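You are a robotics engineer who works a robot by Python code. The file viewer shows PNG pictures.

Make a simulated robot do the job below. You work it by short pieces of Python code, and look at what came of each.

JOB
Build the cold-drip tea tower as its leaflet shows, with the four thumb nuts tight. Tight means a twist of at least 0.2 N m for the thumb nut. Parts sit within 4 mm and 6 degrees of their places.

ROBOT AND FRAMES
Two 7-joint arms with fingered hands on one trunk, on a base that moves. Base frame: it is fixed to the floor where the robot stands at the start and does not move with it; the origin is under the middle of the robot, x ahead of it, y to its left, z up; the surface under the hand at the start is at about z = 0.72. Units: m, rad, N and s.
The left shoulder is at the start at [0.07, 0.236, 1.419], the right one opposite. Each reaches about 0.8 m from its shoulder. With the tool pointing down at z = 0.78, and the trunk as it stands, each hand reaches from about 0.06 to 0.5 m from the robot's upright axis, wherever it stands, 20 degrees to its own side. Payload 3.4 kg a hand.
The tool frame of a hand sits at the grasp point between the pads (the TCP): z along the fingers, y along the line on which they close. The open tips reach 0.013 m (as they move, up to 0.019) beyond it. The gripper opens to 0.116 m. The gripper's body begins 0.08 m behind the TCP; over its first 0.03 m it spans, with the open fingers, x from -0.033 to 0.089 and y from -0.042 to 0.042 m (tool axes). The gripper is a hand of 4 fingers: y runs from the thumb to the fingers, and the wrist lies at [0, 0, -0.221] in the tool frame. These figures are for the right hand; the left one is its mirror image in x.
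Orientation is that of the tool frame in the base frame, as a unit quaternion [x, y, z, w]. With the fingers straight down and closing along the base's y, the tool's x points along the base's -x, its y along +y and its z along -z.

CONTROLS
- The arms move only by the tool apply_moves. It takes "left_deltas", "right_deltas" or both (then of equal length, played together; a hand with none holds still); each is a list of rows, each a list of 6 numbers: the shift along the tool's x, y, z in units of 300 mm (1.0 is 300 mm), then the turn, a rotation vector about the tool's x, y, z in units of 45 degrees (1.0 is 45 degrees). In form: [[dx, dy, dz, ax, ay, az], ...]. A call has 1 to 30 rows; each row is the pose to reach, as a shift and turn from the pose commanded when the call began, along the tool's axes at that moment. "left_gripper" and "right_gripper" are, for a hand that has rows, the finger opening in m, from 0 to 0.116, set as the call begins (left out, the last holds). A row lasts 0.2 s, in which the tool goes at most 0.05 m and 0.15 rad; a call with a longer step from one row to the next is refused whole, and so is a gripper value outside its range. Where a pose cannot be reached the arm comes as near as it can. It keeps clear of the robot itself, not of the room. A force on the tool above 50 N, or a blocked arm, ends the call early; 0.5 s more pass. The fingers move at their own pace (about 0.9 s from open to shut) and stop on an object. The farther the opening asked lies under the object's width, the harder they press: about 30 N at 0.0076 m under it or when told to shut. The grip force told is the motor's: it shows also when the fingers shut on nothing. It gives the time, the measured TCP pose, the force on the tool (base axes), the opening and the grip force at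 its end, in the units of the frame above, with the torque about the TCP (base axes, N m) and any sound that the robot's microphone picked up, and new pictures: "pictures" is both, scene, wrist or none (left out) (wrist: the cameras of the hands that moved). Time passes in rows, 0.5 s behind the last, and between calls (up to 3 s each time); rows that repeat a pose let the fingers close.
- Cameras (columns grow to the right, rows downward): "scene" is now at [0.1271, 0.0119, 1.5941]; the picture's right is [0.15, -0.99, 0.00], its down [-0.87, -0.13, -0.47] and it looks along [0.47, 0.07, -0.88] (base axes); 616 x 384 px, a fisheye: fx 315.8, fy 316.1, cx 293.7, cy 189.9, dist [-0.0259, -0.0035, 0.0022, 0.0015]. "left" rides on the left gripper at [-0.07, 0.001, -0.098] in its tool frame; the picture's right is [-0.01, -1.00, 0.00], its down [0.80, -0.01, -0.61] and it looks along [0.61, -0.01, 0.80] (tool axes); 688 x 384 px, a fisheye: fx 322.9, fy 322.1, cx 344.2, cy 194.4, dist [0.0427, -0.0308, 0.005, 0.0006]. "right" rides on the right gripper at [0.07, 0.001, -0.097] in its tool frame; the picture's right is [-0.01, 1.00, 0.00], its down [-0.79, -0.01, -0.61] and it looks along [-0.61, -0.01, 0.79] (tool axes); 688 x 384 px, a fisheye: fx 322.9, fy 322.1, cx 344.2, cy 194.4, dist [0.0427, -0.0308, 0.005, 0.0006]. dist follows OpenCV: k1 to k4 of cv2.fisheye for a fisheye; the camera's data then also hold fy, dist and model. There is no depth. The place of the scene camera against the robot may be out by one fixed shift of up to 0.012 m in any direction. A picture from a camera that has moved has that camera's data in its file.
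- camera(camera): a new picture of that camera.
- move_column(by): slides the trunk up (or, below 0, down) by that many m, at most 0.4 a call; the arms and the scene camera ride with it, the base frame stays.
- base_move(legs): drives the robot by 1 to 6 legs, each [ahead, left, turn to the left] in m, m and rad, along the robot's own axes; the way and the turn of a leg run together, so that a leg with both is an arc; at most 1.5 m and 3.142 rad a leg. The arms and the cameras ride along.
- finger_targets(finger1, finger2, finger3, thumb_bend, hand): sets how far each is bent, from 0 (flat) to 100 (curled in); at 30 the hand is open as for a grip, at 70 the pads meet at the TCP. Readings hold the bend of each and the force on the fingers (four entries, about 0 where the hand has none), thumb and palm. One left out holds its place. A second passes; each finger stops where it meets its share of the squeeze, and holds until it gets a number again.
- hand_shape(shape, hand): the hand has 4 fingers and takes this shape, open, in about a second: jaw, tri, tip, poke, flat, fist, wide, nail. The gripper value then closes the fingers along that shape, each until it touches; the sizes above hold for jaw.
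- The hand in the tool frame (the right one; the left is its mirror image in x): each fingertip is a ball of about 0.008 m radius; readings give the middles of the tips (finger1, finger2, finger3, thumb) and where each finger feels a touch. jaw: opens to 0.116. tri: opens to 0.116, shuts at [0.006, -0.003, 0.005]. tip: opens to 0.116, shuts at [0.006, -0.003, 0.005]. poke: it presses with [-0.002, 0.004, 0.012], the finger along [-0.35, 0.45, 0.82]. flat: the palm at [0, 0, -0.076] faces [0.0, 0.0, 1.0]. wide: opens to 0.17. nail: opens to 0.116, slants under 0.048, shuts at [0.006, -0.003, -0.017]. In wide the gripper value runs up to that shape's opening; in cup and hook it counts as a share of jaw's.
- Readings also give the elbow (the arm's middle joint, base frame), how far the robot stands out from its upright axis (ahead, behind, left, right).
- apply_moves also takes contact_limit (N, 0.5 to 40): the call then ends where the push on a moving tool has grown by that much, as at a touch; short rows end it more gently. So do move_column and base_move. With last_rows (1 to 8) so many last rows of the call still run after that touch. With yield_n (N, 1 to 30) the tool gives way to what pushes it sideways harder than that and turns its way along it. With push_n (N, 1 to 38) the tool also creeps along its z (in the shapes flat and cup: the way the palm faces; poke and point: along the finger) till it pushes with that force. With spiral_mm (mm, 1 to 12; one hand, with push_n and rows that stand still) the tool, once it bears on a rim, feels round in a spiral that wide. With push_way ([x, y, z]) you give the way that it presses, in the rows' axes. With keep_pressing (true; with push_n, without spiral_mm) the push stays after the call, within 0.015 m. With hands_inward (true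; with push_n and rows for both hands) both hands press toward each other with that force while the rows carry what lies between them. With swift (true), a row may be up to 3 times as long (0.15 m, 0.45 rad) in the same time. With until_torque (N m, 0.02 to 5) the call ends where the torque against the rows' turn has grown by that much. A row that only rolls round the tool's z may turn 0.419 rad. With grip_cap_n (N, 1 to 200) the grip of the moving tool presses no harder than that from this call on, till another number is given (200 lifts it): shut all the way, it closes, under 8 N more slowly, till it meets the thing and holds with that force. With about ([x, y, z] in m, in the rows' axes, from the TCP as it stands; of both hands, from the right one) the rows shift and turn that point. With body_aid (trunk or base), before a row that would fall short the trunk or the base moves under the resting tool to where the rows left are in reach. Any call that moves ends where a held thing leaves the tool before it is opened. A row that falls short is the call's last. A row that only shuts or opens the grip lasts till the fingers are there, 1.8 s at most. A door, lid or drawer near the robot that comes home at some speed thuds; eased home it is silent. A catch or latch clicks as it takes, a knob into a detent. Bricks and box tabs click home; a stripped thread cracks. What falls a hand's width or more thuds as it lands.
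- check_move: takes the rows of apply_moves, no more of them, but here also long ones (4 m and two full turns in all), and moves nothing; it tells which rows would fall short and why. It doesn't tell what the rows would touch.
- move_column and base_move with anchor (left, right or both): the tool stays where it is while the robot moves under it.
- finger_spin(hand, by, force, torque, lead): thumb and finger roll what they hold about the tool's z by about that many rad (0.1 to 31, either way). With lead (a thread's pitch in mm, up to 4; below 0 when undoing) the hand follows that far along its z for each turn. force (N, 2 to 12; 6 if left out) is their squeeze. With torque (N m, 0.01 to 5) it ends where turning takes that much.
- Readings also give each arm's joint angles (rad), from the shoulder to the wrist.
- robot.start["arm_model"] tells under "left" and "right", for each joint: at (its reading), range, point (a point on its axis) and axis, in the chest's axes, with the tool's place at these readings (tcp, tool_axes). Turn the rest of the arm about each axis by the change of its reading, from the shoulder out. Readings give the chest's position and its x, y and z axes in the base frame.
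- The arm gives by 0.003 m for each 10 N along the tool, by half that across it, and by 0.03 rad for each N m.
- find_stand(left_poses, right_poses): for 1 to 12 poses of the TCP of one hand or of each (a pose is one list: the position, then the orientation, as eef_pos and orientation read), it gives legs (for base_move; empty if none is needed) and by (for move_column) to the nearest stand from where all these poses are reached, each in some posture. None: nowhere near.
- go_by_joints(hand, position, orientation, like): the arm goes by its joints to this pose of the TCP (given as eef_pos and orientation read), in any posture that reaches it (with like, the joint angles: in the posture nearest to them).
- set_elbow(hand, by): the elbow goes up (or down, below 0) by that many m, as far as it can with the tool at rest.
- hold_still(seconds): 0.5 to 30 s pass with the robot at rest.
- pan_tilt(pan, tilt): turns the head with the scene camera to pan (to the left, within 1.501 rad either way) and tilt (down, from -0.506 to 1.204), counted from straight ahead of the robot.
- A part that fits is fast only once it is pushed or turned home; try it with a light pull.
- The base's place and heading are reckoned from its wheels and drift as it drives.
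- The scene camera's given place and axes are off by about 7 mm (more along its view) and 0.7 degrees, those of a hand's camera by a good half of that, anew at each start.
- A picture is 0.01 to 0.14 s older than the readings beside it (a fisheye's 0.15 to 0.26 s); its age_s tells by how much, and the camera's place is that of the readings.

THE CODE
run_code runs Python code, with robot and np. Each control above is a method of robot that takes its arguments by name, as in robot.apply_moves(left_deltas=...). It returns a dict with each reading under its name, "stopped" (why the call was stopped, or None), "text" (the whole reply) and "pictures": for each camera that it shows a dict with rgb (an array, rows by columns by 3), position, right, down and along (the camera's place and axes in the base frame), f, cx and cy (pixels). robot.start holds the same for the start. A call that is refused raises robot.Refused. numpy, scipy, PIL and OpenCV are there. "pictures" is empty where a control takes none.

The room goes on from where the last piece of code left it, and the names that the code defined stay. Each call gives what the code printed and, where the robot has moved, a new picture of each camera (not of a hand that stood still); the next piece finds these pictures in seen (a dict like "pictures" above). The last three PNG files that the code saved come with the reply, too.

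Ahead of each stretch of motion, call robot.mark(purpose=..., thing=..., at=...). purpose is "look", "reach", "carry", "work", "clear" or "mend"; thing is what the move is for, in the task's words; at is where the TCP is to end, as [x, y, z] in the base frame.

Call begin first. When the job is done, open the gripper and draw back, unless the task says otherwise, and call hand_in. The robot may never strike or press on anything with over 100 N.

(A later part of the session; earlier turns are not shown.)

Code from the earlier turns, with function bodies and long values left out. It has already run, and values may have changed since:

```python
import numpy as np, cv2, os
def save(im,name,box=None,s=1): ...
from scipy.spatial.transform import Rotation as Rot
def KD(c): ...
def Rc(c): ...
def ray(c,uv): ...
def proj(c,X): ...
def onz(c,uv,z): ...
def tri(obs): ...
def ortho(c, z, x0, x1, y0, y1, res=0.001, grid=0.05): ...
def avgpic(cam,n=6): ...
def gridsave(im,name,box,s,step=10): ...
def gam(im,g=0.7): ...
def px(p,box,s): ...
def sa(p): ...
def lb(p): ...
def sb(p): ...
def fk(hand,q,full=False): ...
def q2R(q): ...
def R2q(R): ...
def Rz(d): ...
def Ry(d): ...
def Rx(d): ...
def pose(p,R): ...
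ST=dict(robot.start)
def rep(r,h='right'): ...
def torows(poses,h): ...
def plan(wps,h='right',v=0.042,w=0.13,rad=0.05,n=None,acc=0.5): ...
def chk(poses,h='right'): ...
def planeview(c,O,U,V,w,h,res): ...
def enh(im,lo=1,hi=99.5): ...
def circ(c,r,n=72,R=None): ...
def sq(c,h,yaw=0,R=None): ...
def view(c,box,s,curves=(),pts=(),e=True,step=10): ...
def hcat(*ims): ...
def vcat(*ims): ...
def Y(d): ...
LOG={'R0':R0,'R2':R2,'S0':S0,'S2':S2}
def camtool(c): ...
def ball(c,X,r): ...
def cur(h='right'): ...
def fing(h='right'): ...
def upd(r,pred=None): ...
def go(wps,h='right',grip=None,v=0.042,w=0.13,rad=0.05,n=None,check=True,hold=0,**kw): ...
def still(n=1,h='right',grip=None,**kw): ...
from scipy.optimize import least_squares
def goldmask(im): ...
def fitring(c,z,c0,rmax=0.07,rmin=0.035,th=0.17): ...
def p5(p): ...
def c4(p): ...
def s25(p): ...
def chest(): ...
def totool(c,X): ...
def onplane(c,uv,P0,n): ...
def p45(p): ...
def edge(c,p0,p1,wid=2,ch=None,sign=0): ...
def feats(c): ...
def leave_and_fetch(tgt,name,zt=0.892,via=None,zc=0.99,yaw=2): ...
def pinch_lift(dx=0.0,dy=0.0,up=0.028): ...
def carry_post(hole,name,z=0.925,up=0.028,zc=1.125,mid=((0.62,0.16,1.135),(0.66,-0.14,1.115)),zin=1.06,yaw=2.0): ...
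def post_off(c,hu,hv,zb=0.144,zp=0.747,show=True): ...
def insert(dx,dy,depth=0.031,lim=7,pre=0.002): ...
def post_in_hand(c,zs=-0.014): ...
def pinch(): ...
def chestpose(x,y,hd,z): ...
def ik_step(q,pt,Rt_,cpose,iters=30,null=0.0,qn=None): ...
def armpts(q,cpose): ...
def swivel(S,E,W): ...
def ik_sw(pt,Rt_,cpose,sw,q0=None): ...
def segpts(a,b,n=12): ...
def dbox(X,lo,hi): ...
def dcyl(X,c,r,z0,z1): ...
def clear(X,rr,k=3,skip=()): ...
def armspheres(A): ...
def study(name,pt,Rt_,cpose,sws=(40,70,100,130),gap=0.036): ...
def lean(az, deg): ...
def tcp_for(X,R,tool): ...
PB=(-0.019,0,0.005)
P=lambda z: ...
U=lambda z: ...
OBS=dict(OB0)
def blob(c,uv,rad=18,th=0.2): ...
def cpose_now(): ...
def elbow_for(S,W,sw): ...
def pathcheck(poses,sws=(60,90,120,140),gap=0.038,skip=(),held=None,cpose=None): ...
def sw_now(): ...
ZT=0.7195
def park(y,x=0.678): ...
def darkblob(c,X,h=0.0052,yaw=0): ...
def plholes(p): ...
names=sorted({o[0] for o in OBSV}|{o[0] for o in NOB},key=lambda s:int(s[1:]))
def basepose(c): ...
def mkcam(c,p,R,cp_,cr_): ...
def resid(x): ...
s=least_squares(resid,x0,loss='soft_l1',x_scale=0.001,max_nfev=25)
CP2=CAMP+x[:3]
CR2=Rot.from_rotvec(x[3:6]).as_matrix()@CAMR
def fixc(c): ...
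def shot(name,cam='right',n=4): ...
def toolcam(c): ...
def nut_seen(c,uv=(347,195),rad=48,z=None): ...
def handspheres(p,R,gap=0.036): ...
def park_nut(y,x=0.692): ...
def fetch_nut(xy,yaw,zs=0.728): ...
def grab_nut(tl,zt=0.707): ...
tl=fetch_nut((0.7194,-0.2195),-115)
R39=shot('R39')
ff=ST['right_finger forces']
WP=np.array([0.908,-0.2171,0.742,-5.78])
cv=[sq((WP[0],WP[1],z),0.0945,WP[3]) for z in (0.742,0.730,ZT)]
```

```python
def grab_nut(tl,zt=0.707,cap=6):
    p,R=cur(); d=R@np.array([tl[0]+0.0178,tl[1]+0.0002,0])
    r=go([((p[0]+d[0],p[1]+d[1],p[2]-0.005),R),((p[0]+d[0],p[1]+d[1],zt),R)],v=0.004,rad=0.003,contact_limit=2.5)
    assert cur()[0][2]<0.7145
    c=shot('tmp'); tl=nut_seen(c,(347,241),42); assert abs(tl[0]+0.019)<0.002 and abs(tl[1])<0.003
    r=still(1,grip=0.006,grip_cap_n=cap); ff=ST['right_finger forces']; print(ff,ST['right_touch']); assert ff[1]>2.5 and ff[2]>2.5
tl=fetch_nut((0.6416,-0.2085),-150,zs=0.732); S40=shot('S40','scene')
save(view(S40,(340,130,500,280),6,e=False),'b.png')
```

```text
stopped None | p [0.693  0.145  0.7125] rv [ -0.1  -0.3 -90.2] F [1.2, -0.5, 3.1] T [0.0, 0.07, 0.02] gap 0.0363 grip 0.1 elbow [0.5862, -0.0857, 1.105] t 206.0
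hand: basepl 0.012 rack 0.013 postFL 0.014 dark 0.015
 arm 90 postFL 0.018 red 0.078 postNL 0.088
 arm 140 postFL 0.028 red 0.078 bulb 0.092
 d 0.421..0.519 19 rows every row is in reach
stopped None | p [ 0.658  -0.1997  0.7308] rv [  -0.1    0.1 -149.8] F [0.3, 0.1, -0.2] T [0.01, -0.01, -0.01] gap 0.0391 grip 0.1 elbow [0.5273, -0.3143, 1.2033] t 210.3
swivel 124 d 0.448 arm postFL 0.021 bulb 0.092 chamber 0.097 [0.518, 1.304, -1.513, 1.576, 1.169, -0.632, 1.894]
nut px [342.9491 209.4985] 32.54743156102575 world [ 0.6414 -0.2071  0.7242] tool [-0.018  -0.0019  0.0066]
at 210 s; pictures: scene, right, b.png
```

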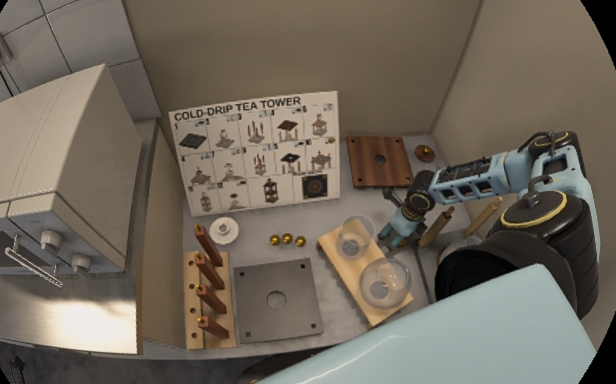

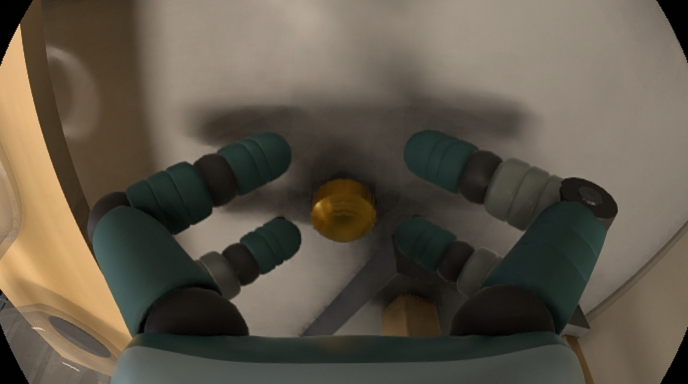

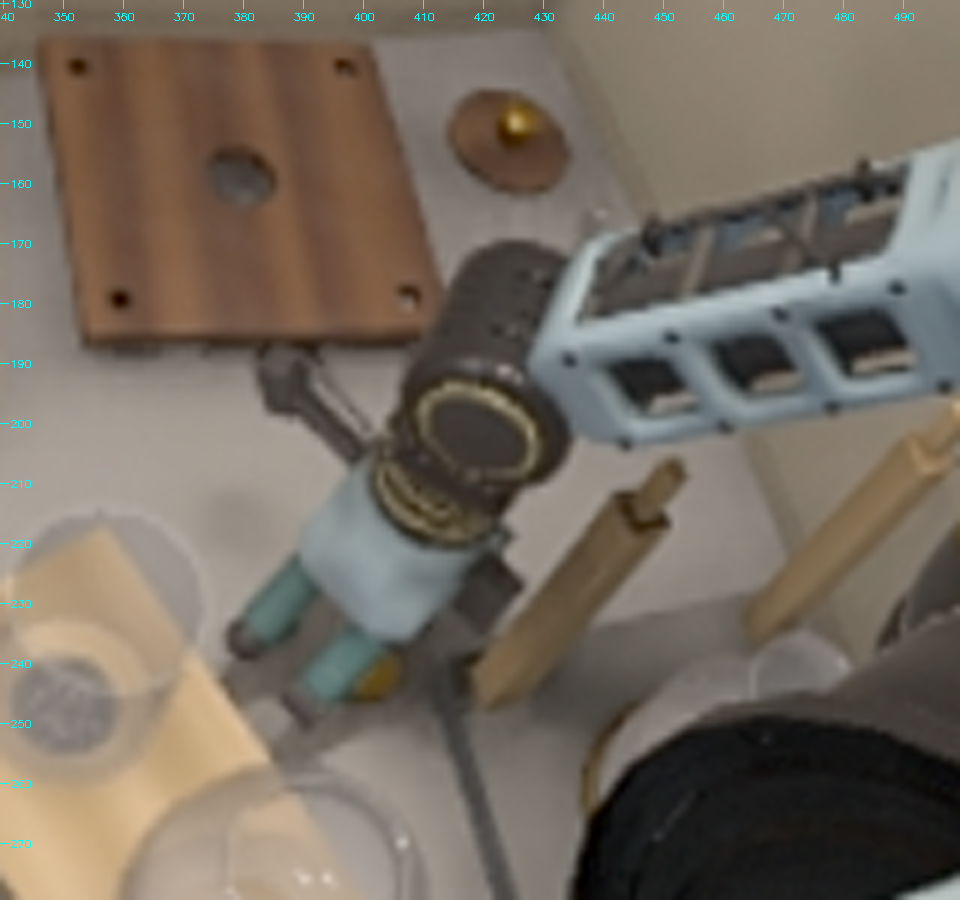

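```python
grab_nut(tl); sw_now()
park_nut(0.160); R41=shot('R41')
```

```text
stopped stopped in row 8 (right hand): the force on the tool changed by as much as was asked; the commanded pose now lies on the row's line, as far along as the tool got | p [ 0.6577 -0.199   0.7129] rv [   0.1    0.2 -149.6] F [-0.3, -0.6, 1.9] T [0.01, -0.05, 0.0] gap 0.0379 grip 0.0 elbow [0.5287, -0.3025, 1.1921] t 212.4
nut px [345.8647 239.5467] 36.53100324143237 world [ 0.6418 -0.2075  0.7242] tool [-0.018  -0.0007 -0.0113]
stopped None | p [ 0.6571 -0.1987  0.7131] rv [   0.     0.2 -149.6] F [-0.5, 0.4, -0.4] T [0.02, -0.02, -0.03] gap 0.0181 grip 5.7 elbow [0.5287, -0.3025, 1.1921] t 213.8
[0.1, 5.7, 5.8, 0.1, 0.0, 0.0] [None, [-0.0202, 0.0145, -0.0182], [-0.0203, -0.0123, -0.0173], None]
swivel 125 d 0.459 arm postFL 0.012 bulb 0.084 chamber 0.086 [0.497, 1.253, -1.515, 1.513, 1.162, -0.606, 1.892]
hand: white 0.002 dark 0.011 basepl 0.012 postFL 0.014
 arm 90 postFL 0.016 red 0.047 postNL 0.086
 arm 140 postFL 0.026 red 0.047 bulb 0.090
 d 0.429..0.540 20 rows every row is in reach
stopped None | p [0.6933 0.1793 0.7214] rv [ -0.   -0.1 -90.1] F [0.2, 0.5, -1.5] T [0.01, -0.03, 0.01] gap 0.0181 grip 6.0 elbow [0.5806, -0.0565, 1.1032] t 219.4
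[0.0, 5.7, 5.7, 0.0, 0.0, 0.1]
stopped stopped in row 7 (right hand): the force on the tool changed by as much as was asked; the commanded pose now lies on the row's line, as far along as the tool got | p [0.6942 0.18   0.7113] rv [  0.   -0.2 -90.1] F [0.4, -0.4, -0.2] T [0.01, 0.0, -0.04] gap 0.0179 grip 6.1 elbow [0.5774, -0.0481, 1.099] t 221.5
[array([0.681 , 0.0579]), array([0.6942, 0.0929]), array([0.6931, 0.1259]), array([0.6942, 0.161 ])]
at 222 s; pictures: scene, right
```

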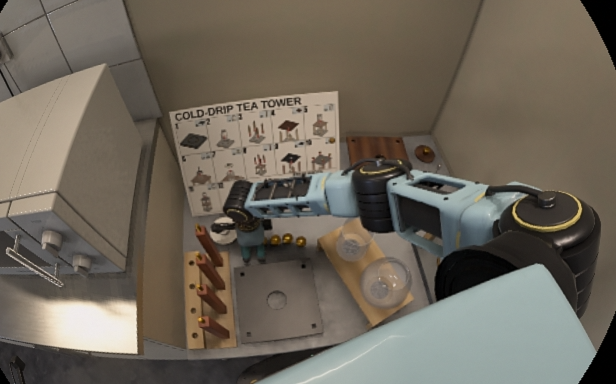

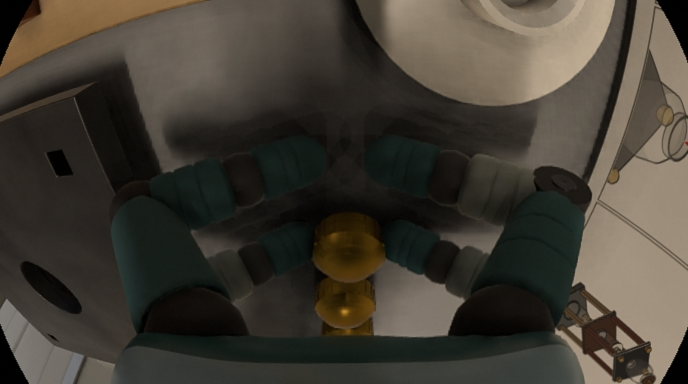

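```python
def oldfix(n):
    c=LOG[n]; i=names.index(n) if n in names else None
    p,R=basepose(c)
    if i is not None: e=s.x[32:].reshape(-1,6)[i]; p=p+e[:3]; R=Rot.from_rotvec(e[3:]).as_matrix()@R
    if int(n[1:])<26: so=s.x[6:9]; Q=Rz(57.3*so[2]); p=Q@(p-[0.6,-0.2,0])+[0.6+so[0],-0.2+so[1],0]; R=Q@R
    return mkcam(c,p,R,CP2,CR2)
F={n:oldfix(n) for n in ('R2','R3','R5','R7','R8','R21','R22','R24')}
print('lid disc',tri([(F['R8'],(310.3,301.5)),(F['R2'],(81,137.5)),(F['R5'],(312,315.2))]))
print('lid knob',tri([(F['R8'],(309.8,311)),(F['R2'],(75.8,142.7)),(F['R5'],(311,325.5))]))
print('filter disc',tri([(F['R8'],(313,263.5)),(F['R2'],(86,83)),(F['R5'],(316,271.5)),(fixc(LOG['R32']),(607,94))]))
print('filter top',tri([(F['R8'],(310,305.5)),(F['R2'],(54.7,103)),(F['R5'],(312.5,323))]))
L=(0.929,-0.386)
cv=[circ((*L,0.7285),0.035),circ((*L,0.7285),0.0095),circ((*L,0.744),0.0095)]
save(hcat(view(F['R2'],(55,110,110,165),11,cv,e=False),view(F['R8'],(283,280,338,325),11,cv,e=False)),'a.png')
OBS['wood']=lambda X:dbox((X-[0.908,-0.217,0])@Rz(-5.8),[-0.095,-0.095,0.7],[0.095,0.095,0.742])
sh=ST['right_shape']; ST['right_shape']='tri'
for az,ln,z in ((150,33,1.2),(143,35,1.2),(150,30,1.18)):
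    R_=lean(az,ln)@Y(az); study('lid %d %d'%(az,ln),tcp_for((*L,0.739),R_,PB),R_,chestpose(0.227,0.099,22.1,z),sws=(70,110))
ST['right_shape']=sh
```

```text
lid disc (array([ 0.9296, -0.3894,  0.7249]), [0.0009, 0.0, 0.0009])
lid knob (array([ 0.9308, -0.3892,  0.7434]), [0.0005, 0.0018, 0.0016])
filter disc (array([ 0.8289, -0.376 ,  0.7165]), [0.0004, 0.0002, 0.0008, 0.001])
filter top (array([ 0.8287, -0.3747,  0.7978]), [0.0002, 0.0019, 0.002])
lid 150 33 hand: filter 0.020 wood 0.025 wall 0.026
   sw 70 err 0.000 d 0.576 [ 0.63  0.88 -0.53  0.44  0.9  -0.63  1.97] elbow [ 0.58 -0.23  1.07] postFL 0.048 wall 0.098
   sw 110 err 0.000 d 0.576 [ 0.85  0.97 -1.38  0.44  1.5  -0.5   2.07] elbow [ 0.59 -0.24  1.09] postFL 0.063 wall 0.098
lid 143 35 hand: filter 0.021 wood 0.025 wall 0.029
   sw 70 err 0.000 d 0.573 [ 0.59  0.88 -0.52  0.51  0.71 -0.66  2.27] elbow [ 0.57 -0.24  1.06] postFL 0.043 filter 0.104
   sw 110 err 0.000 d 0.573 [ 0.85  0.99 -1.4   0.51  1.25 -0.53  2.43] elbow [ 0.59 -0.24  1.09] postFL 0.062 filter 0.104
lid 150 30 hand: filter 0.023 wall 0.024 wood 0.026
   sw 70 err 0.000 d 0.574 [ 0.66  0.92 -0.54  0.48  0.94 -0.74  1.95] elbow [ 0.58 -0.24  1.06] postFL 0.044 wall 0.092
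   sw 110 err 0.000 d 0.574 [ 0.91  1.02 -1.43  0.48  1.56 -0.59  2.03] elbow [ 0.59 -0.25  1.08] postFL 0.063 wall 0.092
at 222 s; pictures: a.png
```

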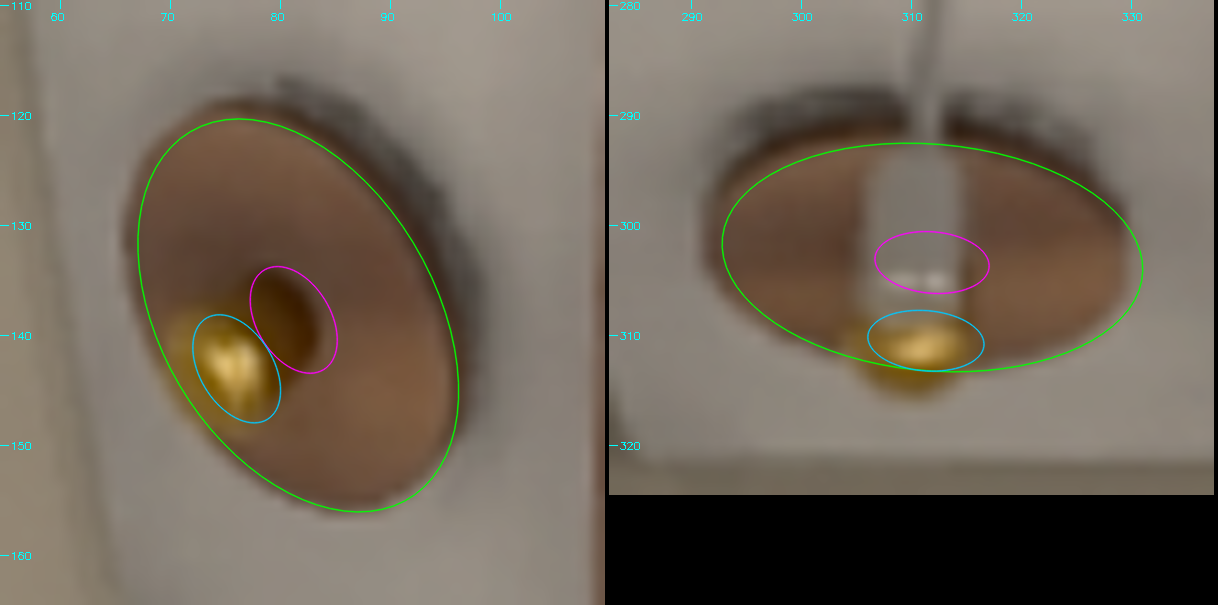

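```python
p,R=cur()
robot.mark(purpose='clear',thing='parked thumb nut',at=[float(p[0]),float(p[1]),0.77])
still(1,grip=0.036,grip_cap_n=20)
robot.mark(purpose='reach',thing='wooden lid',at=[0.94,-0.395,0.755])
p,R=cur()
wps=[((p[0],p[1],0.77),R),((0.74,0.05,0.87),Y(-110)),((0.78,-0.17,0.96),lean(160,10)@Y(-165))]
pathcheck(plan(wps),sws=(90,140)); r=go(wps)
r=upd(robot.hand_shape(shape='tri',hand='right'),cur())
r=upd(robot.move_column(by=-0.105)); rep(r); sw_now(); print(ST['chest position'])
Rl=lean(148,36)@Y(148); L=np.array([0.926,-0.387]); t=tcp_for((*L,0.79),Rl,PB)
wps=[((0.88,-0.30,0.875),Rl),(t+[0,0,0.035],Rl),(t,Rl)]
pathcheck(plan(wps),sws=(70,100,140),gap=0.05)
```

```text
stopped None | p [0.6945 0.18   0.7117] rv [  0.   -0.2 -90.1] F [1.3, -0.3, 3.5] T [0.0, 0.06, -0.01] gap 0.0351 grip 0.0 elbow [0.5753, -0.0495, 1.0981] t 223.2
hand: white 0.002 dark 0.015 red 0.016 leaflet 0.055
 arm 90 red 0.047 wall 0.091 chamber 0.142
 arm 140 red 0.047 wall 0.157 white 0.163
 d 0.383..0.537 15 rows every row is in reach
stopped None | p [ 0.7793 -0.171   0.9593] rv [  12.8   -6.5 -164.5] F [-1.2, -0.6, 0.9] T [0.0, -0.01, 0.0] gap 0.0347 grip 0.1 elbow [0.514, -0.3366, 1.2744] t 227.5
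stopped None | p [ 0.7797 -0.1718  0.8544] rv [  12.7   -6.2 -164.6] F [0.2, 0.2, 0.1] T [-0.01, -0.03, -0.02] gap 0.1153 grip 0.1 elbow [0.5144, -0.3355, 1.1726] t 230.2
swivel 100 d 0.383 arm wall 0.089 postFL 0.134 postNL 0.181 [0.756, 1.553, -1.101, 1.902, 1.278, -1.173, 2.122]
[0.2318, 0.0987, 1.1856]
hand: wall 0.024 back 0.041 filter 0.048 wood 0.055
 arm 70 postFL 0.053 postNL 0.081 postFR 0.092
 arm 100 wall 0.082 postFL 0.087 postFR 0.109
 arm 140 wall 0.105 postFL 0.120 postFR 0.144
 d 0.385..0.538 13 rows every row is in reach
at 230 s; pictures: scene, right, left
```

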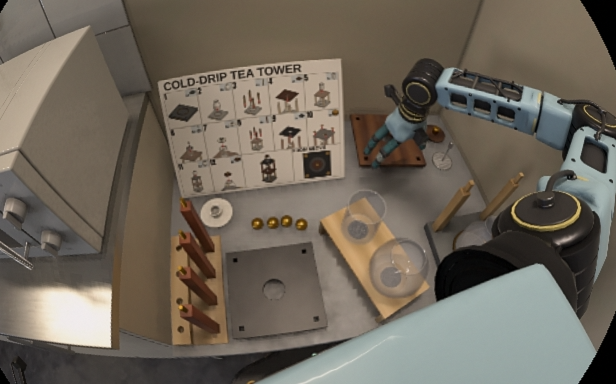

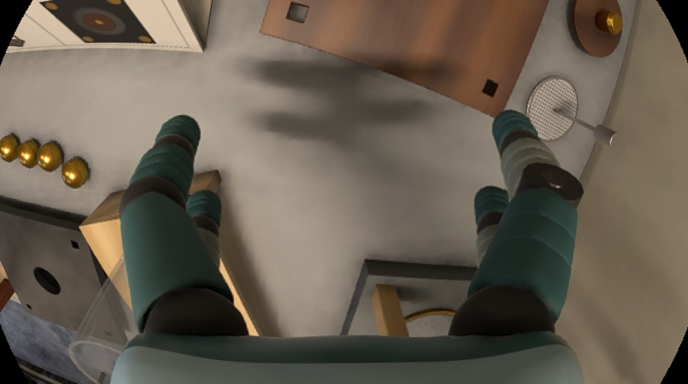

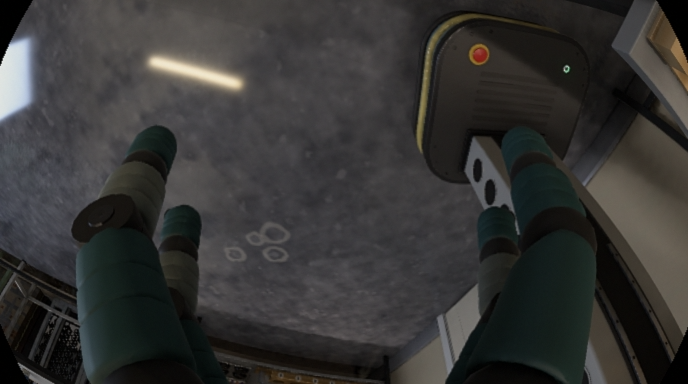

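```python
R42=shot('R42'); S42=shot('S42','scene')
r=go(wps,grip=0.04); sw_now(); R43=shot('R43')
cv=[circ((*L,0.7295),0.035),circ((*L,0.7295),0.0095),circ((*L,0.748),0.0095)]
save(hcat(view(R43,(260,70,440,250),4.5,cv,e=False),view(R42,(555,0,645,75),7,cv,e=False)),'a.png')
```

```text
stopped None | p [ 0.9367 -0.3942  0.8044] rv [-45.9  13.4 141.8] F [-0.8, 0.8, 0.5] T [-0.03, -0.04, 0.01] gap 0.0387 grip 0.0 elbow [0.5505, -0.3001, 1.1193] t 233.5
swivel 106 d 0.538 arm postFL 0.092 wall 0.104 postFR 0.112 [0.785, 1.286, -1.236, 0.965, 1.08, -0.637, 2.519]
at 233 s; pictures: scene, right, a.png
```

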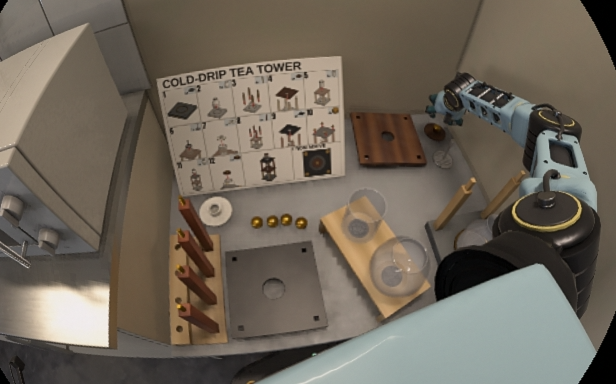

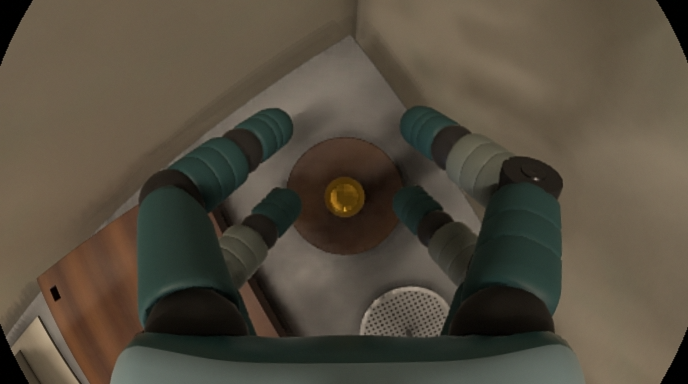

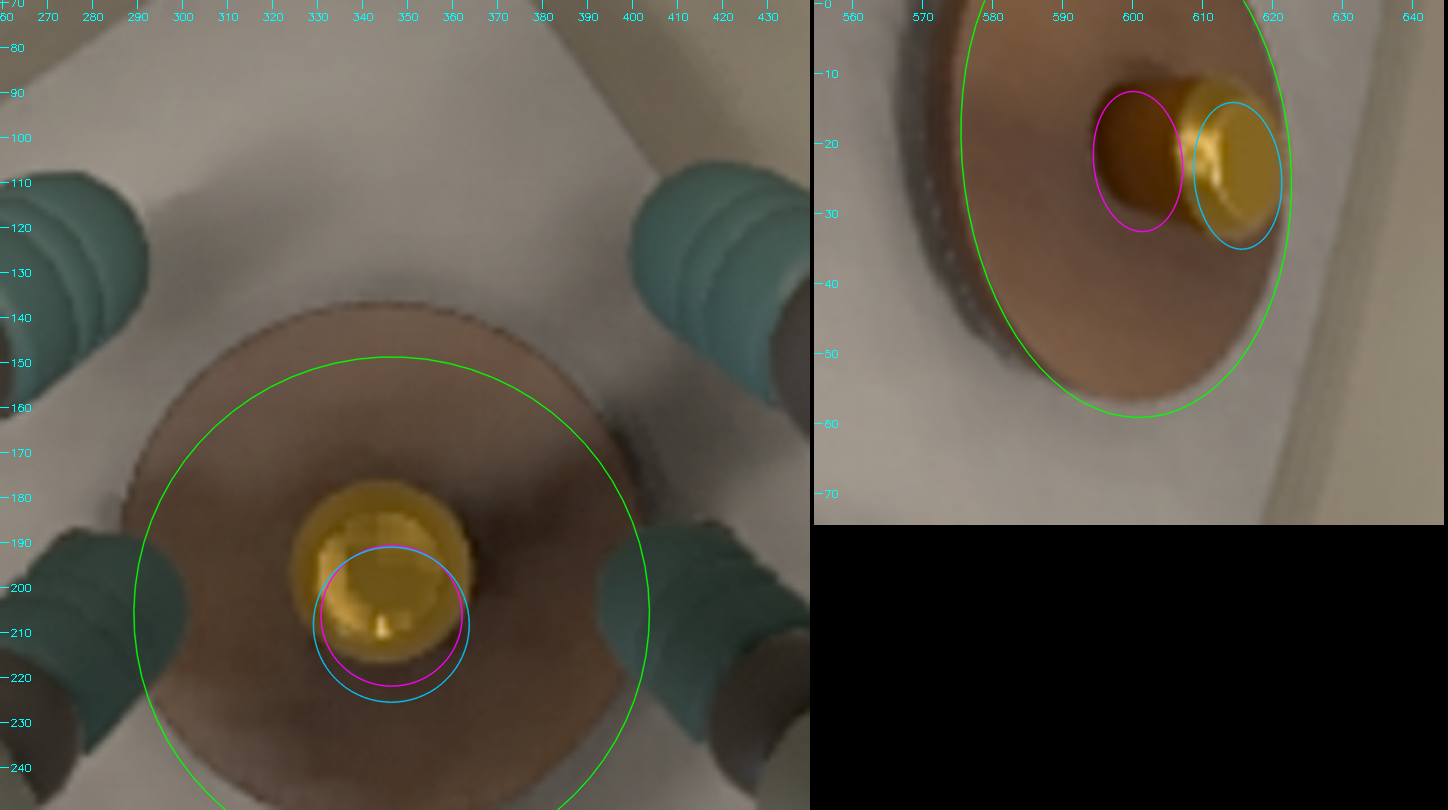

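```python
K,e=tri([(R43,(344.3,196.5)),(R42,(616,22.5))]); D,e2=tri([(R43,(344.3,195)),(R42,(598.7,20))]); print(K,e,D,e2)
L=onz(R43,[(344.3,196.5)],0.748)[0][:2]; print(L)
t=tcp_for((*L,0.7435),Rl,PB); wps=[(t+[0,0,0.02],Rl),(t,Rl)]
pathcheck(plan(wps,v=0.012),sws=(100,),gap=0.04)
```

```text
[ 0.9309 -0.39    0.7452] [0.0013, 0.0013] [ 0.9312 -0.39    0.7222] [0.0014, 0.0014]
[ 0.9321 -0.3895]
hand: filter 0.022 wall 0.023 wood 0.029 back 0.038
 arm 100 postFL 0.053 postFR 0.102 wall 0.103
 d 0.543..0.564 6 rows every row is in reach
at 233 s; pictures: scene
```

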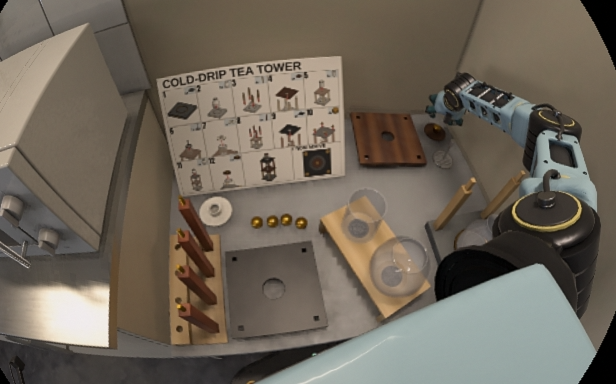

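```python
t=tcp_for((0.9318,-0.3895,0.7395),Rl,PB)
r=go([(t+[0,0,0.03],Rl),(t+[0,0,0.012],Rl)],v=0.014)
r=go([(t,Rl)],v=0.004,contact_limit=2.5); R44=shot('R44'); sw_now()
print(totool(R44,onz(R44,[blob(R44,(346,208),40,0.25)[0]],0.748)),blob(R44,(346,208),40,0.25))
save(view(R44,(280,150,420,270),6,e=False),'a.png')
```

```text
stopped None | p [ 0.9424 -0.3962  0.7665] rv [-46.   13.3 141.8] F [0.1, -0.7, -0.4] T [-0.03, -0.02, 0.0] gap 0.0387 grip 0.0 elbow [0.5662, -0.2749, 1.0901] t 234.8
stopped stopped in row 5 (right hand): the force on the tool changed by as much as was asked; the commanded pose now lies on the row's line, as far along as the tool got | p [ 0.9421 -0.3968  0.7582] rv [-46.3  13.  141.7] F [-0.3, 0.2, 0.1] T [-0.02, 0.0, -0.02] gap 0.0389 grip 0.0 elbow [0.5687, -0.2724, 1.0877] t 236.4
swivel 105 d 0.561 arm postFL 0.058 postFR 0.100 wall 0.101 [0.749, 1.119, -1.216, 0.712, 1.145, -0.534, 2.402]
[[-0.0155  0.0005  0.0013]] (array([348.7432, 213.1456]), np.float64(27.797432412205843))
at 236 s; pictures: scene, right, a.png
```

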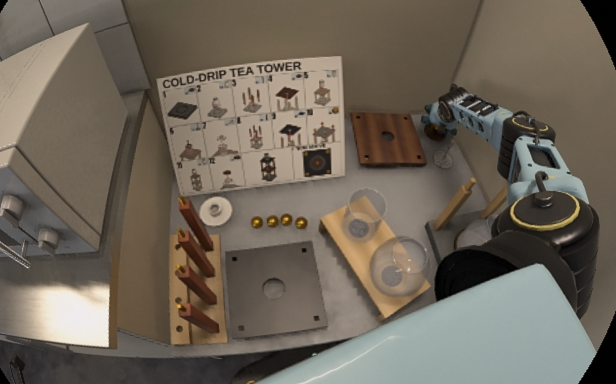

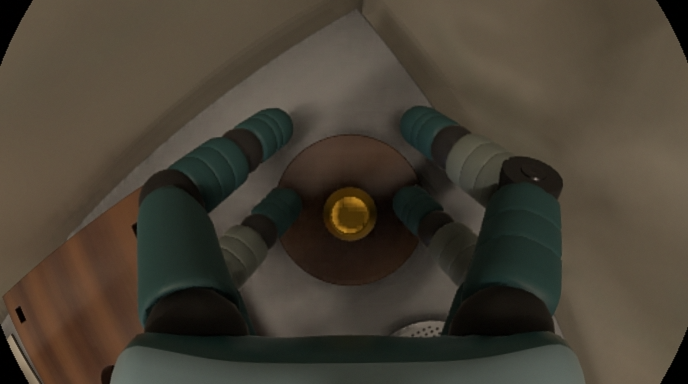

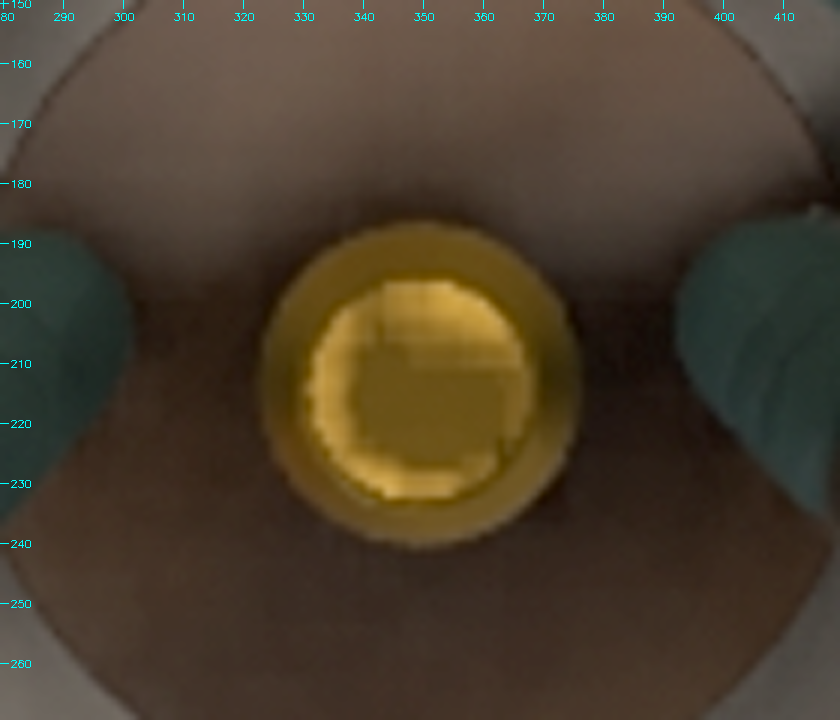

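```python
fing()
r=still(1,grip=0.008,grip_cap_n=7); fing(); ff=ST['right_finger forces']; assert ff[1]>3 and ff[2]>3
robot.mark(purpose='carry',thing='wooden lid, out from behind the tower',at=[0.762,0.0,0.757])
p,R=cur(); r=go([(p+[0,0,0.03],R)],v=0.01); fing(); R45=shot('R45')
Rq=lean(158,36)@Y(158); LP=np.array([0.752,0.005]); t=tcp_for((*LP,0.743),Rq,PB)
p,R=cur()
wps=[(p+[0,0.005,0.06],R),((0.85,-0.2,0.88),Rq),((0.775,-0.02,0.86),Rq),(t+[0,0,0.05],Rq),(t+[0,0,0.012],Rq)]
lidH=(np.array([Rl.T@np.array([0.028*np.cos(a),0.028*np.sin(a),-0.016])+PB for a in np.linspace(0,6.28,12)]),np.full(12,0.008))
pathcheck(plan(wps),sws=(70,100,130),gap=0.02,held=lidH)
for az in (120,135,150,165):
    R_=lean(az,36)@Y(az); study('park %d'%az,tcp_for((*LP,0.743),R_,PB),R_,chest(),sws=(90,))
```

```text
{'right_finger_gap': 0.0389, 'right_shape': 'tri', 'right_bend': [56.0, 56.0, 56.0, 57.0], 'right_finger forces': [0.0, 0.5, 0.1, 0.0, 0.1, 0.1], 'right_fingertips': [[0.019, 0.0275, 0.0048], [-0.0187, 0.0285, 0.0046], [-0.0184, -0.0283, 0.005], [0.0183, -0.0282, 0.0054]], 'right_touch': [None, [-0.0227, 0.03, 0.0133], None, None]}
stopped None | p [ 0.9421 -0.3969  0.7582] rv [-46.3  13.  141.7] F [-0.6, 0.0, -0.1] T [-0.03, 0.03, -0.01] gap 0.012 grip 6.9 elbow [0.5687, -0.2724, 1.0877] t 237.6
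{'right_finger_gap': 0.012, 'right_shape': 'tri', 'right_bend': [72.0, 65.0, 65.0, 68.0], 'right_finger forces': [0.0, 7.0, 6.2, 0.1, 0.1, 0.1], 'right_fingertips': [[0.0188, 0.0061, 0.001], [-0.0186, 0.0159, 0.0055], [-0.0193, -0.0149, 0.0054], [0.0188, -0.0083, 0.002]], 'right_touch': [None, [-0.02, 0.0107, 0.0049], [-0.0192, -0.0094, 0.0038], None]}
stopped None | p [ 0.9421 -0.3971  0.7885] rv [-46.2  12.9 141.6] F [-1.1, -0.4, -0.6] T [-0.01, -0.02, 0.0] gap 0.0111 grip 7.3 elbow [0.5624, -0.2878, 1.1077] t 239.5
{'right_finger_gap': 0.0111, 'right_shape': 'tri', 'right_bend': [72.0, 65.0, 66.0, 68.0], 'right_finger forces': [0.0, 5.6, 5.6, 0.0, 0.1, 0.0], 'right_fingertips': [[0.0188, 0.0061, 0.001], [-0.0185, 0.0149, 0.0041], [-0.0191, -0.0143, 0.0037], [0.0188, -0.0083, 0.002]], 'right_touch': [None, [-0.0204, 0.0099, 0.0031], [-0.0201, -0.009, 0.0039], None]}
hand: rack 0.022 leaflet 0.028 wall 0.028 chamber 0.031
held: leaflet 0.016 wall 0.042 rack 0.042 wood 0.048
 arm 70 chamber 0.050 bulb 0.050 postFL 0.050
 arm 100 chamber 0.063 postFL 0.086 wall 0.088
 arm 130 chamber 0.066 wall 0.103 postFL 0.111
 d 0.333..0.545 16 rows every row is in reach
park 120 hand: rack 0.018 leaflet 0.020 chamber 0.050
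   sw 90 err 0.000 d 0.445 [ 1.08  0.68 -1.7   1.59  0.77 -1.66 -2.19] elbow [ 0.62 -0.16  1.07] chamber 0.077 bulb 0.107
park 135 hand: rack 0.015 leaflet 0.018 chamber 0.044
   sw 90 err 0.000 d 0.420 [ 1.05  0.76 -1.72  1.72  0.62 -1.59 -2.35] elbow [ 0.62 -0.18  1.07] chamber 0.067 bulb 0.096
park 150 hand: rack 0.015 leaflet 0.018 chamber 0.039
   sw 90 err 0.000 d 0.397 [ 1.01  0.86 -1.71  1.83  0.47 -1.48 -2.54] elbow [ 0.61 -0.21  1.07] chamber 0.056 bulb 0.082
park 165 hand: rack 0.017 leaflet 0.021 chamber 0.025
   sw 90 err 0.000 d 0.379 [ 0.94  0.96 -1.66  1.92  0.35 -1.34 -2.75] elbow [ 0.59 -0.23  1.08] chamber 0.044 bulb 0.068
at 239 s; pictures: scene, right
```

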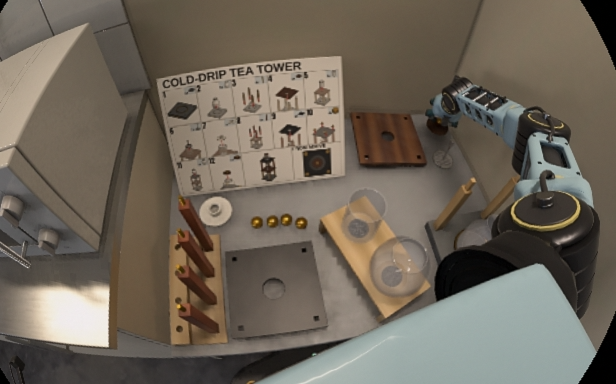

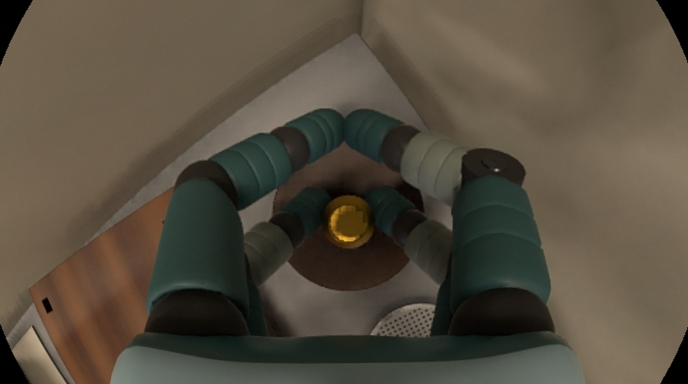

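```python
def LY(az,ln=36): return lean(az,ln)@Y(az)
for az in (255,265,275,285):
    R_=LY(az); study('park %d'%az,tcp_for((*LP,0.743),R_,PB),R_,chest(),sws=(90,))
Rq=LY(272); t=tcp_for((*LP,0.743),Rq,PB); p,R=cur()
wps=[(tcp_for((0.925,-0.375,0.84),LY(152),PB),LY(152)),(tcp_for((0.83,-0.22,0.865),LY(205),PB),LY(205)),(tcp_for((0.76,-0.04,0.84),LY(262),PB),LY(262)),(t+[0,0,0.045],Rq),(t+[0,0,0.01],Rq)]
pathcheck(plan(wps,w=0.11),sws=(70,100,130),gap=0.02,held=lidH)
```

```text
park 255 hand: rack 0.015 leaflet 0.019 chamber 0.031
   sw 90 err 0.000 d 0.420 [ 0.33  1.19 -0.87  1.72  1.53 -0.62  0.84] elbow [ 0.53 -0.3   1.07] postFL 0.038 chamber 0.058
park 265 hand: rack 0.014 leaflet 0.018 chamber 0.041
   sw 90 err 0.000 d 0.437 [ 0.42  1.16 -0.93  1.64  1.71 -0.72  0.54] elbow [ 0.54 -0.29  1.07] postFL 0.039 chamber 0.074
park 275 hand: leaflet 0.014 rack 0.015 chamber 0.044
   sw 90 err 0.000 d 0.454 [ 0.53  1.13 -1.01  1.55  1.82 -0.84  0.31] elbow [ 0.55 -0.28  1.07] postFL 0.043 chamber 0.086
park 285 hand: leaflet 0.012 rack 0.018 chamber 0.047
   sw 90 err 0.000 d 0.471 [ 0.63  1.08 -1.1   1.45  1.89 -0.97  0.11] elbow [ 0.56 -0.27  1.07] postFL 0.049 leaflet 0.086
hand: rack 0.021 leaflet 0.024 wall 0.030 chamber 0.043
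held: leaflet 0.015 rack 0.042 wall 0.044 filter 0.046
 arm 70 postFL 0.022 postNL 0.040 chamber 0.080
 arm 100 postFL 0.062 wall 0.068 chamber 0.090
 arm 130 chamber 0.090 wall 0.093 postFL 0.109
 d 0.391..0.542 24 rows every row is in reach
at 239 s; pictures: scene
```

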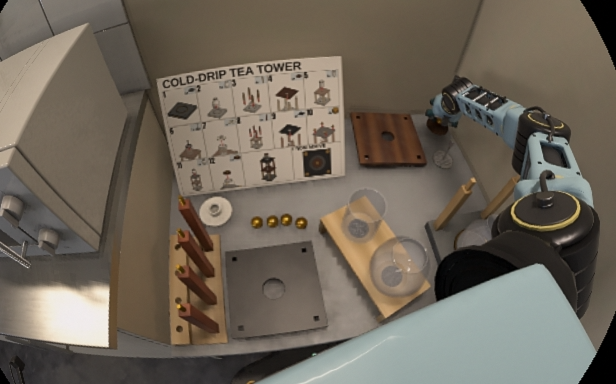

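```python
r=upd(robot.move_column(by=0.055)); rep(r); print(ST['right_finger forces'])
wps=[(tcp_for((0.90,-0.34,0.86),LY(160),PB),LY(160)),(tcp_for((0.83,-0.22,0.865),LY(205),PB),LY(205)),(tcp_for((0.76,-0.04,0.84),LY(262),PB),LY(262)),(t+[0,0,0.045],Rq),(t+[0,0,0.012],Rq)]
pathcheck(plan(wps,w=0.11),sws=(60,100),gap=0.02,held=lidH)
r=go(wps,w=0.11,rad=[0.05,0.05,0.05,0.02]); sw_now(); fing(); R46=shot('R46')
```

```text
stopped None | p [ 0.9426 -0.3964  0.8425] rv [-46.2  12.9 141.6] F [-0.2, -0.5, -0.9] T [0.0, -0.01, 0.01] gap 0.0111 grip 7.2 elbow [0.5618, -0.2874, 1.1585] t 240.8
[0.0, 5.5, 5.5, 0.0, 0.0, 0.0]
hand: rack 0.021 leaflet 0.025 wall 0.037 chamber 0.043
held: leaflet 0.016 rack 0.042 filter 0.050 wall 0.052
 arm 60 postFL 0.044 postNL 0.051 bulb 0.078
 arm 100 wall 0.075 postFL 0.080 chamber 0.091
 d 0.412..0.538 23 rows every row is in reach
stopped None | p [0.7515 0.0176 0.7699] rv [ 27.5  28.6 -85. ] F [0.1, -0.6, -1.5] T [0.0, 0.04, -0.01] gap 0.0112 grip 6.6 elbow [0.5613, -0.2704, 1.1243] t 246.6
swivel 99 d 0.470 arm postFL 0.077 chamber 0.090 leaflet 0.119 [0.667, 1.098, -1.302, 1.454, 1.962, -0.67, 0.236]
{'right_finger_gap': 0.0112, 'right_shape': 'tri', 'right_bend': [72.0, 66.0, 66.0, 68.0], 'right_finger forces': [0.0, 5.3, 5.3, 0.0, 0.1, 0.0], 'right_fingertips': [[0.0188, 0.0061, 0.001], [-0.0185, 0.0149, 0.0041], [-0.0191, -0.0143, 0.0037], [0.0188, -0.0083, 0.002]], 'right_touch': [None, [-0.0203, 0.0094, 0.0029], [-0.0197, -0.0089, 0.0031], None]}
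at 247 s; pictures: scene, right, left
```

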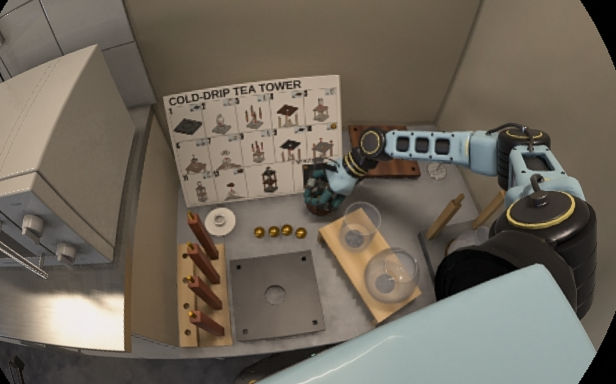

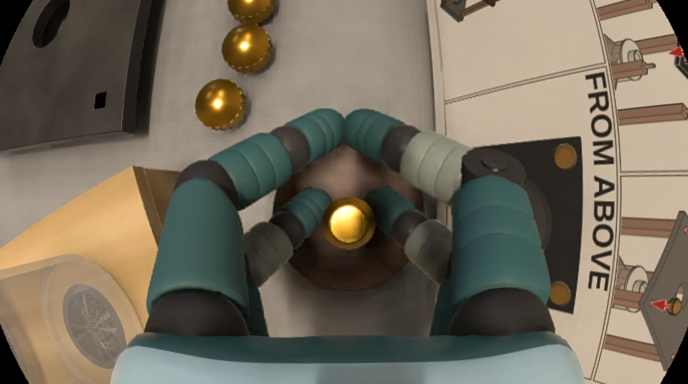

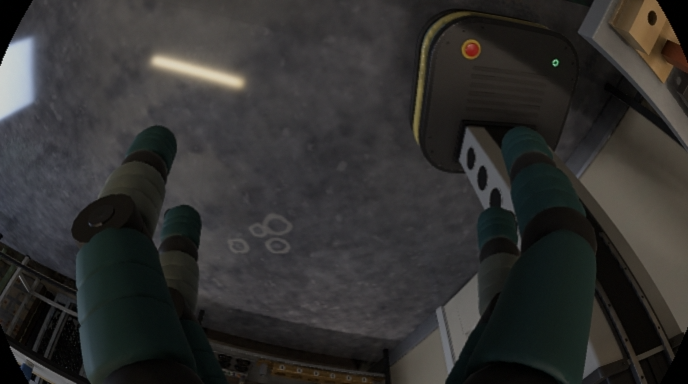

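```python
p,R=cur()
r=go([(p+[-0.006,0,-0.004],R),(p+[-0.006,0,-0.02],R)],v=0.003,rad=0.002,contact_limit=2.5)
LIDP=cur()[0]+cur()[1]@np.array(PB); print('lid at',LIDP)
robot.mark(purpose='clear',thing='wooden lid',at=[0.745,0.01,0.82])
still(1,grip=0.04,grip_cap_n=30); R47=shot('R47')
OBS['lid']=lambda X:np.minimum(dcyl(X,LIDP[:2],0.036,0.7,0.734),dcyl(X,LIDP[:2],0.012,0.7,0.756))
robot.mark(purpose='reach',thing='wooden shelf',at=[0.851,-0.23,0.737])
p,R=cur(); Rw=Y(84.2); CT_=np.array([-0.019,-0.0555,0]); tw=tcp_for((0.908,-0.2171,0),Rw,CT_); print(tw)
wps=[(p+[0,-0.005,0.06],R),((0.77,-0.10,0.88),LY(290,15)),((0.80,-0.2,0.87),Y(0)),((tw[0],tw[1],0.80),Rw)]
pathcheck(plan(wps),sws=(70,110),gap=0.095,skip=('lid',))
```

```text
stopped stopped in row 9 (right hand): the force on the tool changed by as much as was asked; the commanded pose now lies on the row's line, as far along as the tool got | p [0.7455 0.0171 0.7587] rv [ 27.6  28.5 -85.1] F [0.5, -0.1, -1.3] T [0.0, 0.01, 0.03] gap 0.0112 grip 6.8 elbow [0.5581, -0.2694, 1.1198] t 248.8
lid at [0.7459 0.0047 0.7435]
stopped None | p [0.7455 0.017  0.7589] rv [ 27.6  28.5 -85.1] F [-1.0, 0.2, 0.9] T [0.01, 0.01, 0.02] gap 0.0399 grip 0.0 elbow [0.5581, -0.2694, 1.1198] t 250.0
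[ 0.8509 -0.2304  0.    ]
hand: rack 0.001 leaflet 0.007 chamber 0.020 wood 0.044
 arm 70 postFL 0.048 postNL 0.075 chamber 0.086
 arm 110 chamber 0.090 postFL 0.092 wall 0.118
 d 0.437..0.535 29 rows every row is in reach
at 250 s; pictures: scene, right
```

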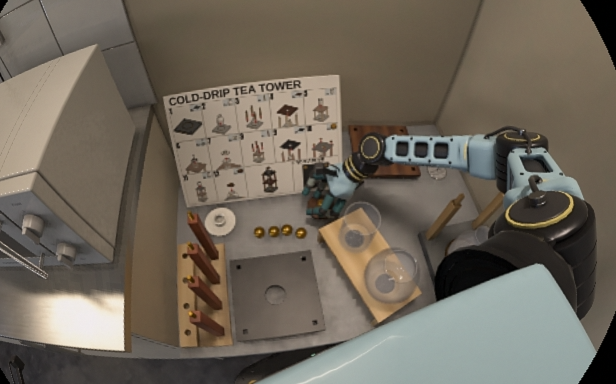

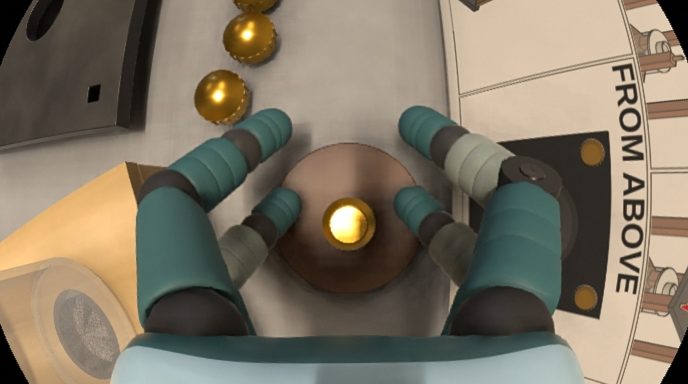

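```python
r=go(wps); sw_now()
r=upd(robot.finger_targets(finger1=37,finger2=37,finger3=37,thumb_bend=100,hand='right'),cur()); fing(); R48=shot('R48'); S48=shot('S48','scene')
save(view(S48,(330,60,470,200),6,e=False),'b.png')
```

```text
stopped None | p [ 0.8514 -0.2303  0.8001] rv [ 0.  -0.  84.3] F [0.3, -0.6, 0.7] T [0.0, -0.03, 0.01] gap 0.0402 grip 0.0 elbow [0.5765, -0.2669, 1.1519] t 256.3
swivel 98 d 0.533 arm postFL 0.127 back 0.130 leaflet 0.149 [0.859, 1.122, -1.25, 1.009, 1.496, -1.133, -2.805]
{'right_finger_gap': 0.0261, 'right_shape': 'fingers', 'right_bend': [37.0, 37.0, 37.0, 99.0], 'right_finger forces': [0.1, 0.0, 0.0, 0.1, 0.0, 0.0], 'right_fingertips': [[0.0198, 0.0559, 0.005], [-0.0191, 0.0549, 0.0052], [-0.0188, -0.0554, 0.0054], [0.0187, 0.024, -0.0222]], 'right_touch': [None, [-0.0196, 0.0089, 0.0035], [-0.0205, -0.009, 0.0028], None]}
at 257 s; pictures: scene, right, b.png
```

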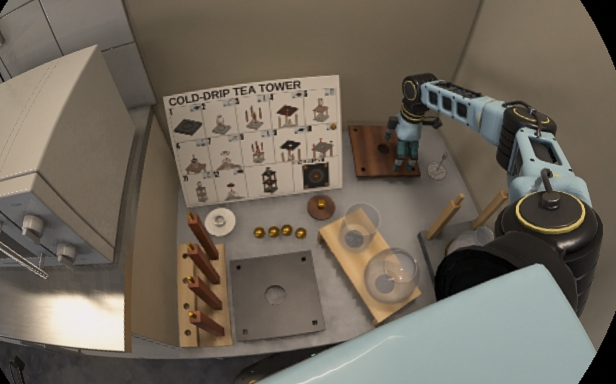

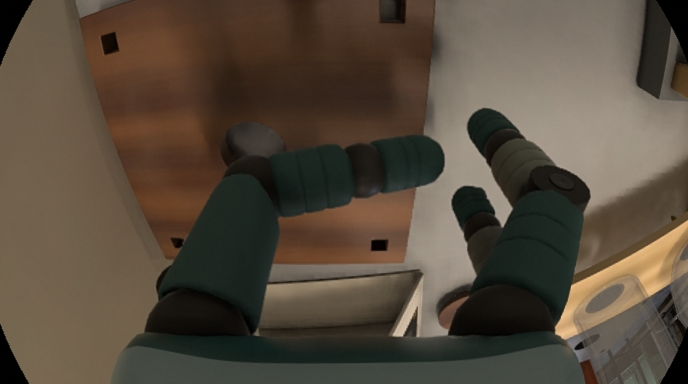

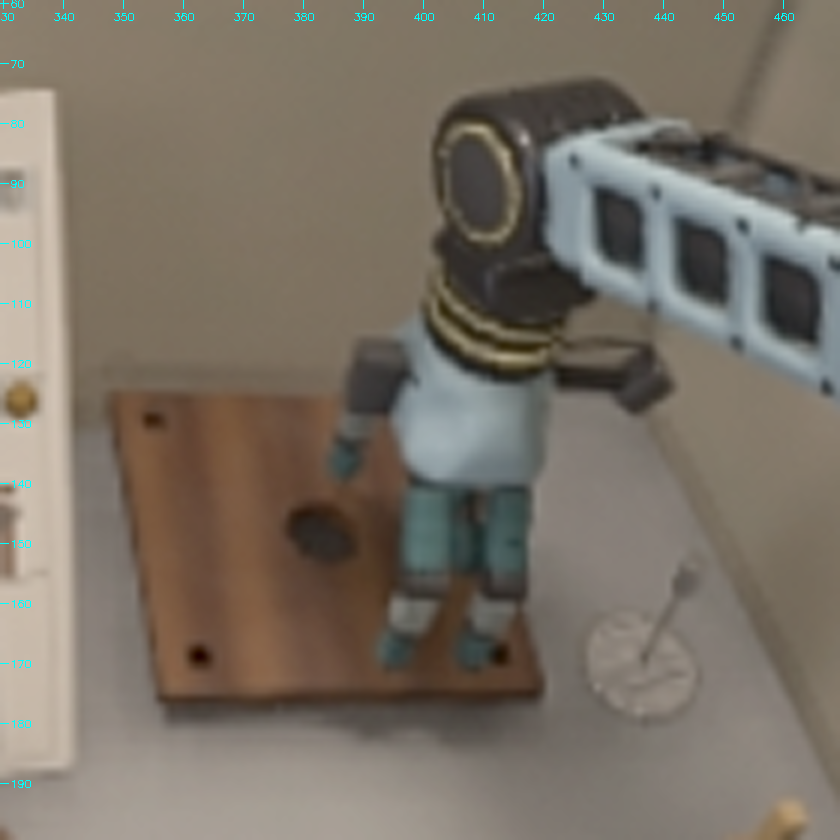

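```python
def fitplate(c,p0,pts,free6=False,z=None):
    # pts: {hole index: pixel}; p0=[x,y,z,yaw]
    def f(x):
        p=np.array(p0,float)+np.r_[x[:3],x[3]*57.3]
        return np.r_[np.concatenate([(proj(c,plholes(p)[i])[0]-np.array(u))/0.4 for i,u in pts.items()]),x[2]/0.002]
    s_=least_squares(f,np.zeros(4),x_scale=0.001); p=np.array(p0,float)+np.r_[s_.x[:3],s_.x[3]*57.3]
    print('plate',p,'res',(s_.fun[:-1]*0.4).round(1)); return p
pts={}
for i,X in enumerate(plholes(WP)):
    u=darkblob(R48,X,yaw=WP[3]); print(i,proj(R48,X)[0],u)
    if u is not None: pts[i]=u
pts.setdefault(0,(392.3,9.3))
WP2=fitplate(R48,WP,pts)
cv=[sq(WP2[:3],0.095,WP2[3]),circ(WP2[:3],0.018)]+[sq(X,0.0055,WP2[3]) for X in plholes(WP2)]
save(view(R48,(70,0,450,280),4,cv,e=False),'a.png'); print(totool(R48,WP2[:3]))
```

```text
0 [388.9091  10.8682] None
1 [377.1559 244.6928] [378.8652 244.7978]
2 [177.7062 242.8916] [177.2371 242.1073]
3 [107.9156  44.4807] [109.407   42.9292]
plate [ 0.9067 -0.2179  0.7425 -5.9594] res [-0.2 -0.2  0.8  0.3 -0.6 -0.6 -0.1  0.4]
[[-0.0177 -0.0535  0.0578]]
at 257 s; pictures: a.png
```

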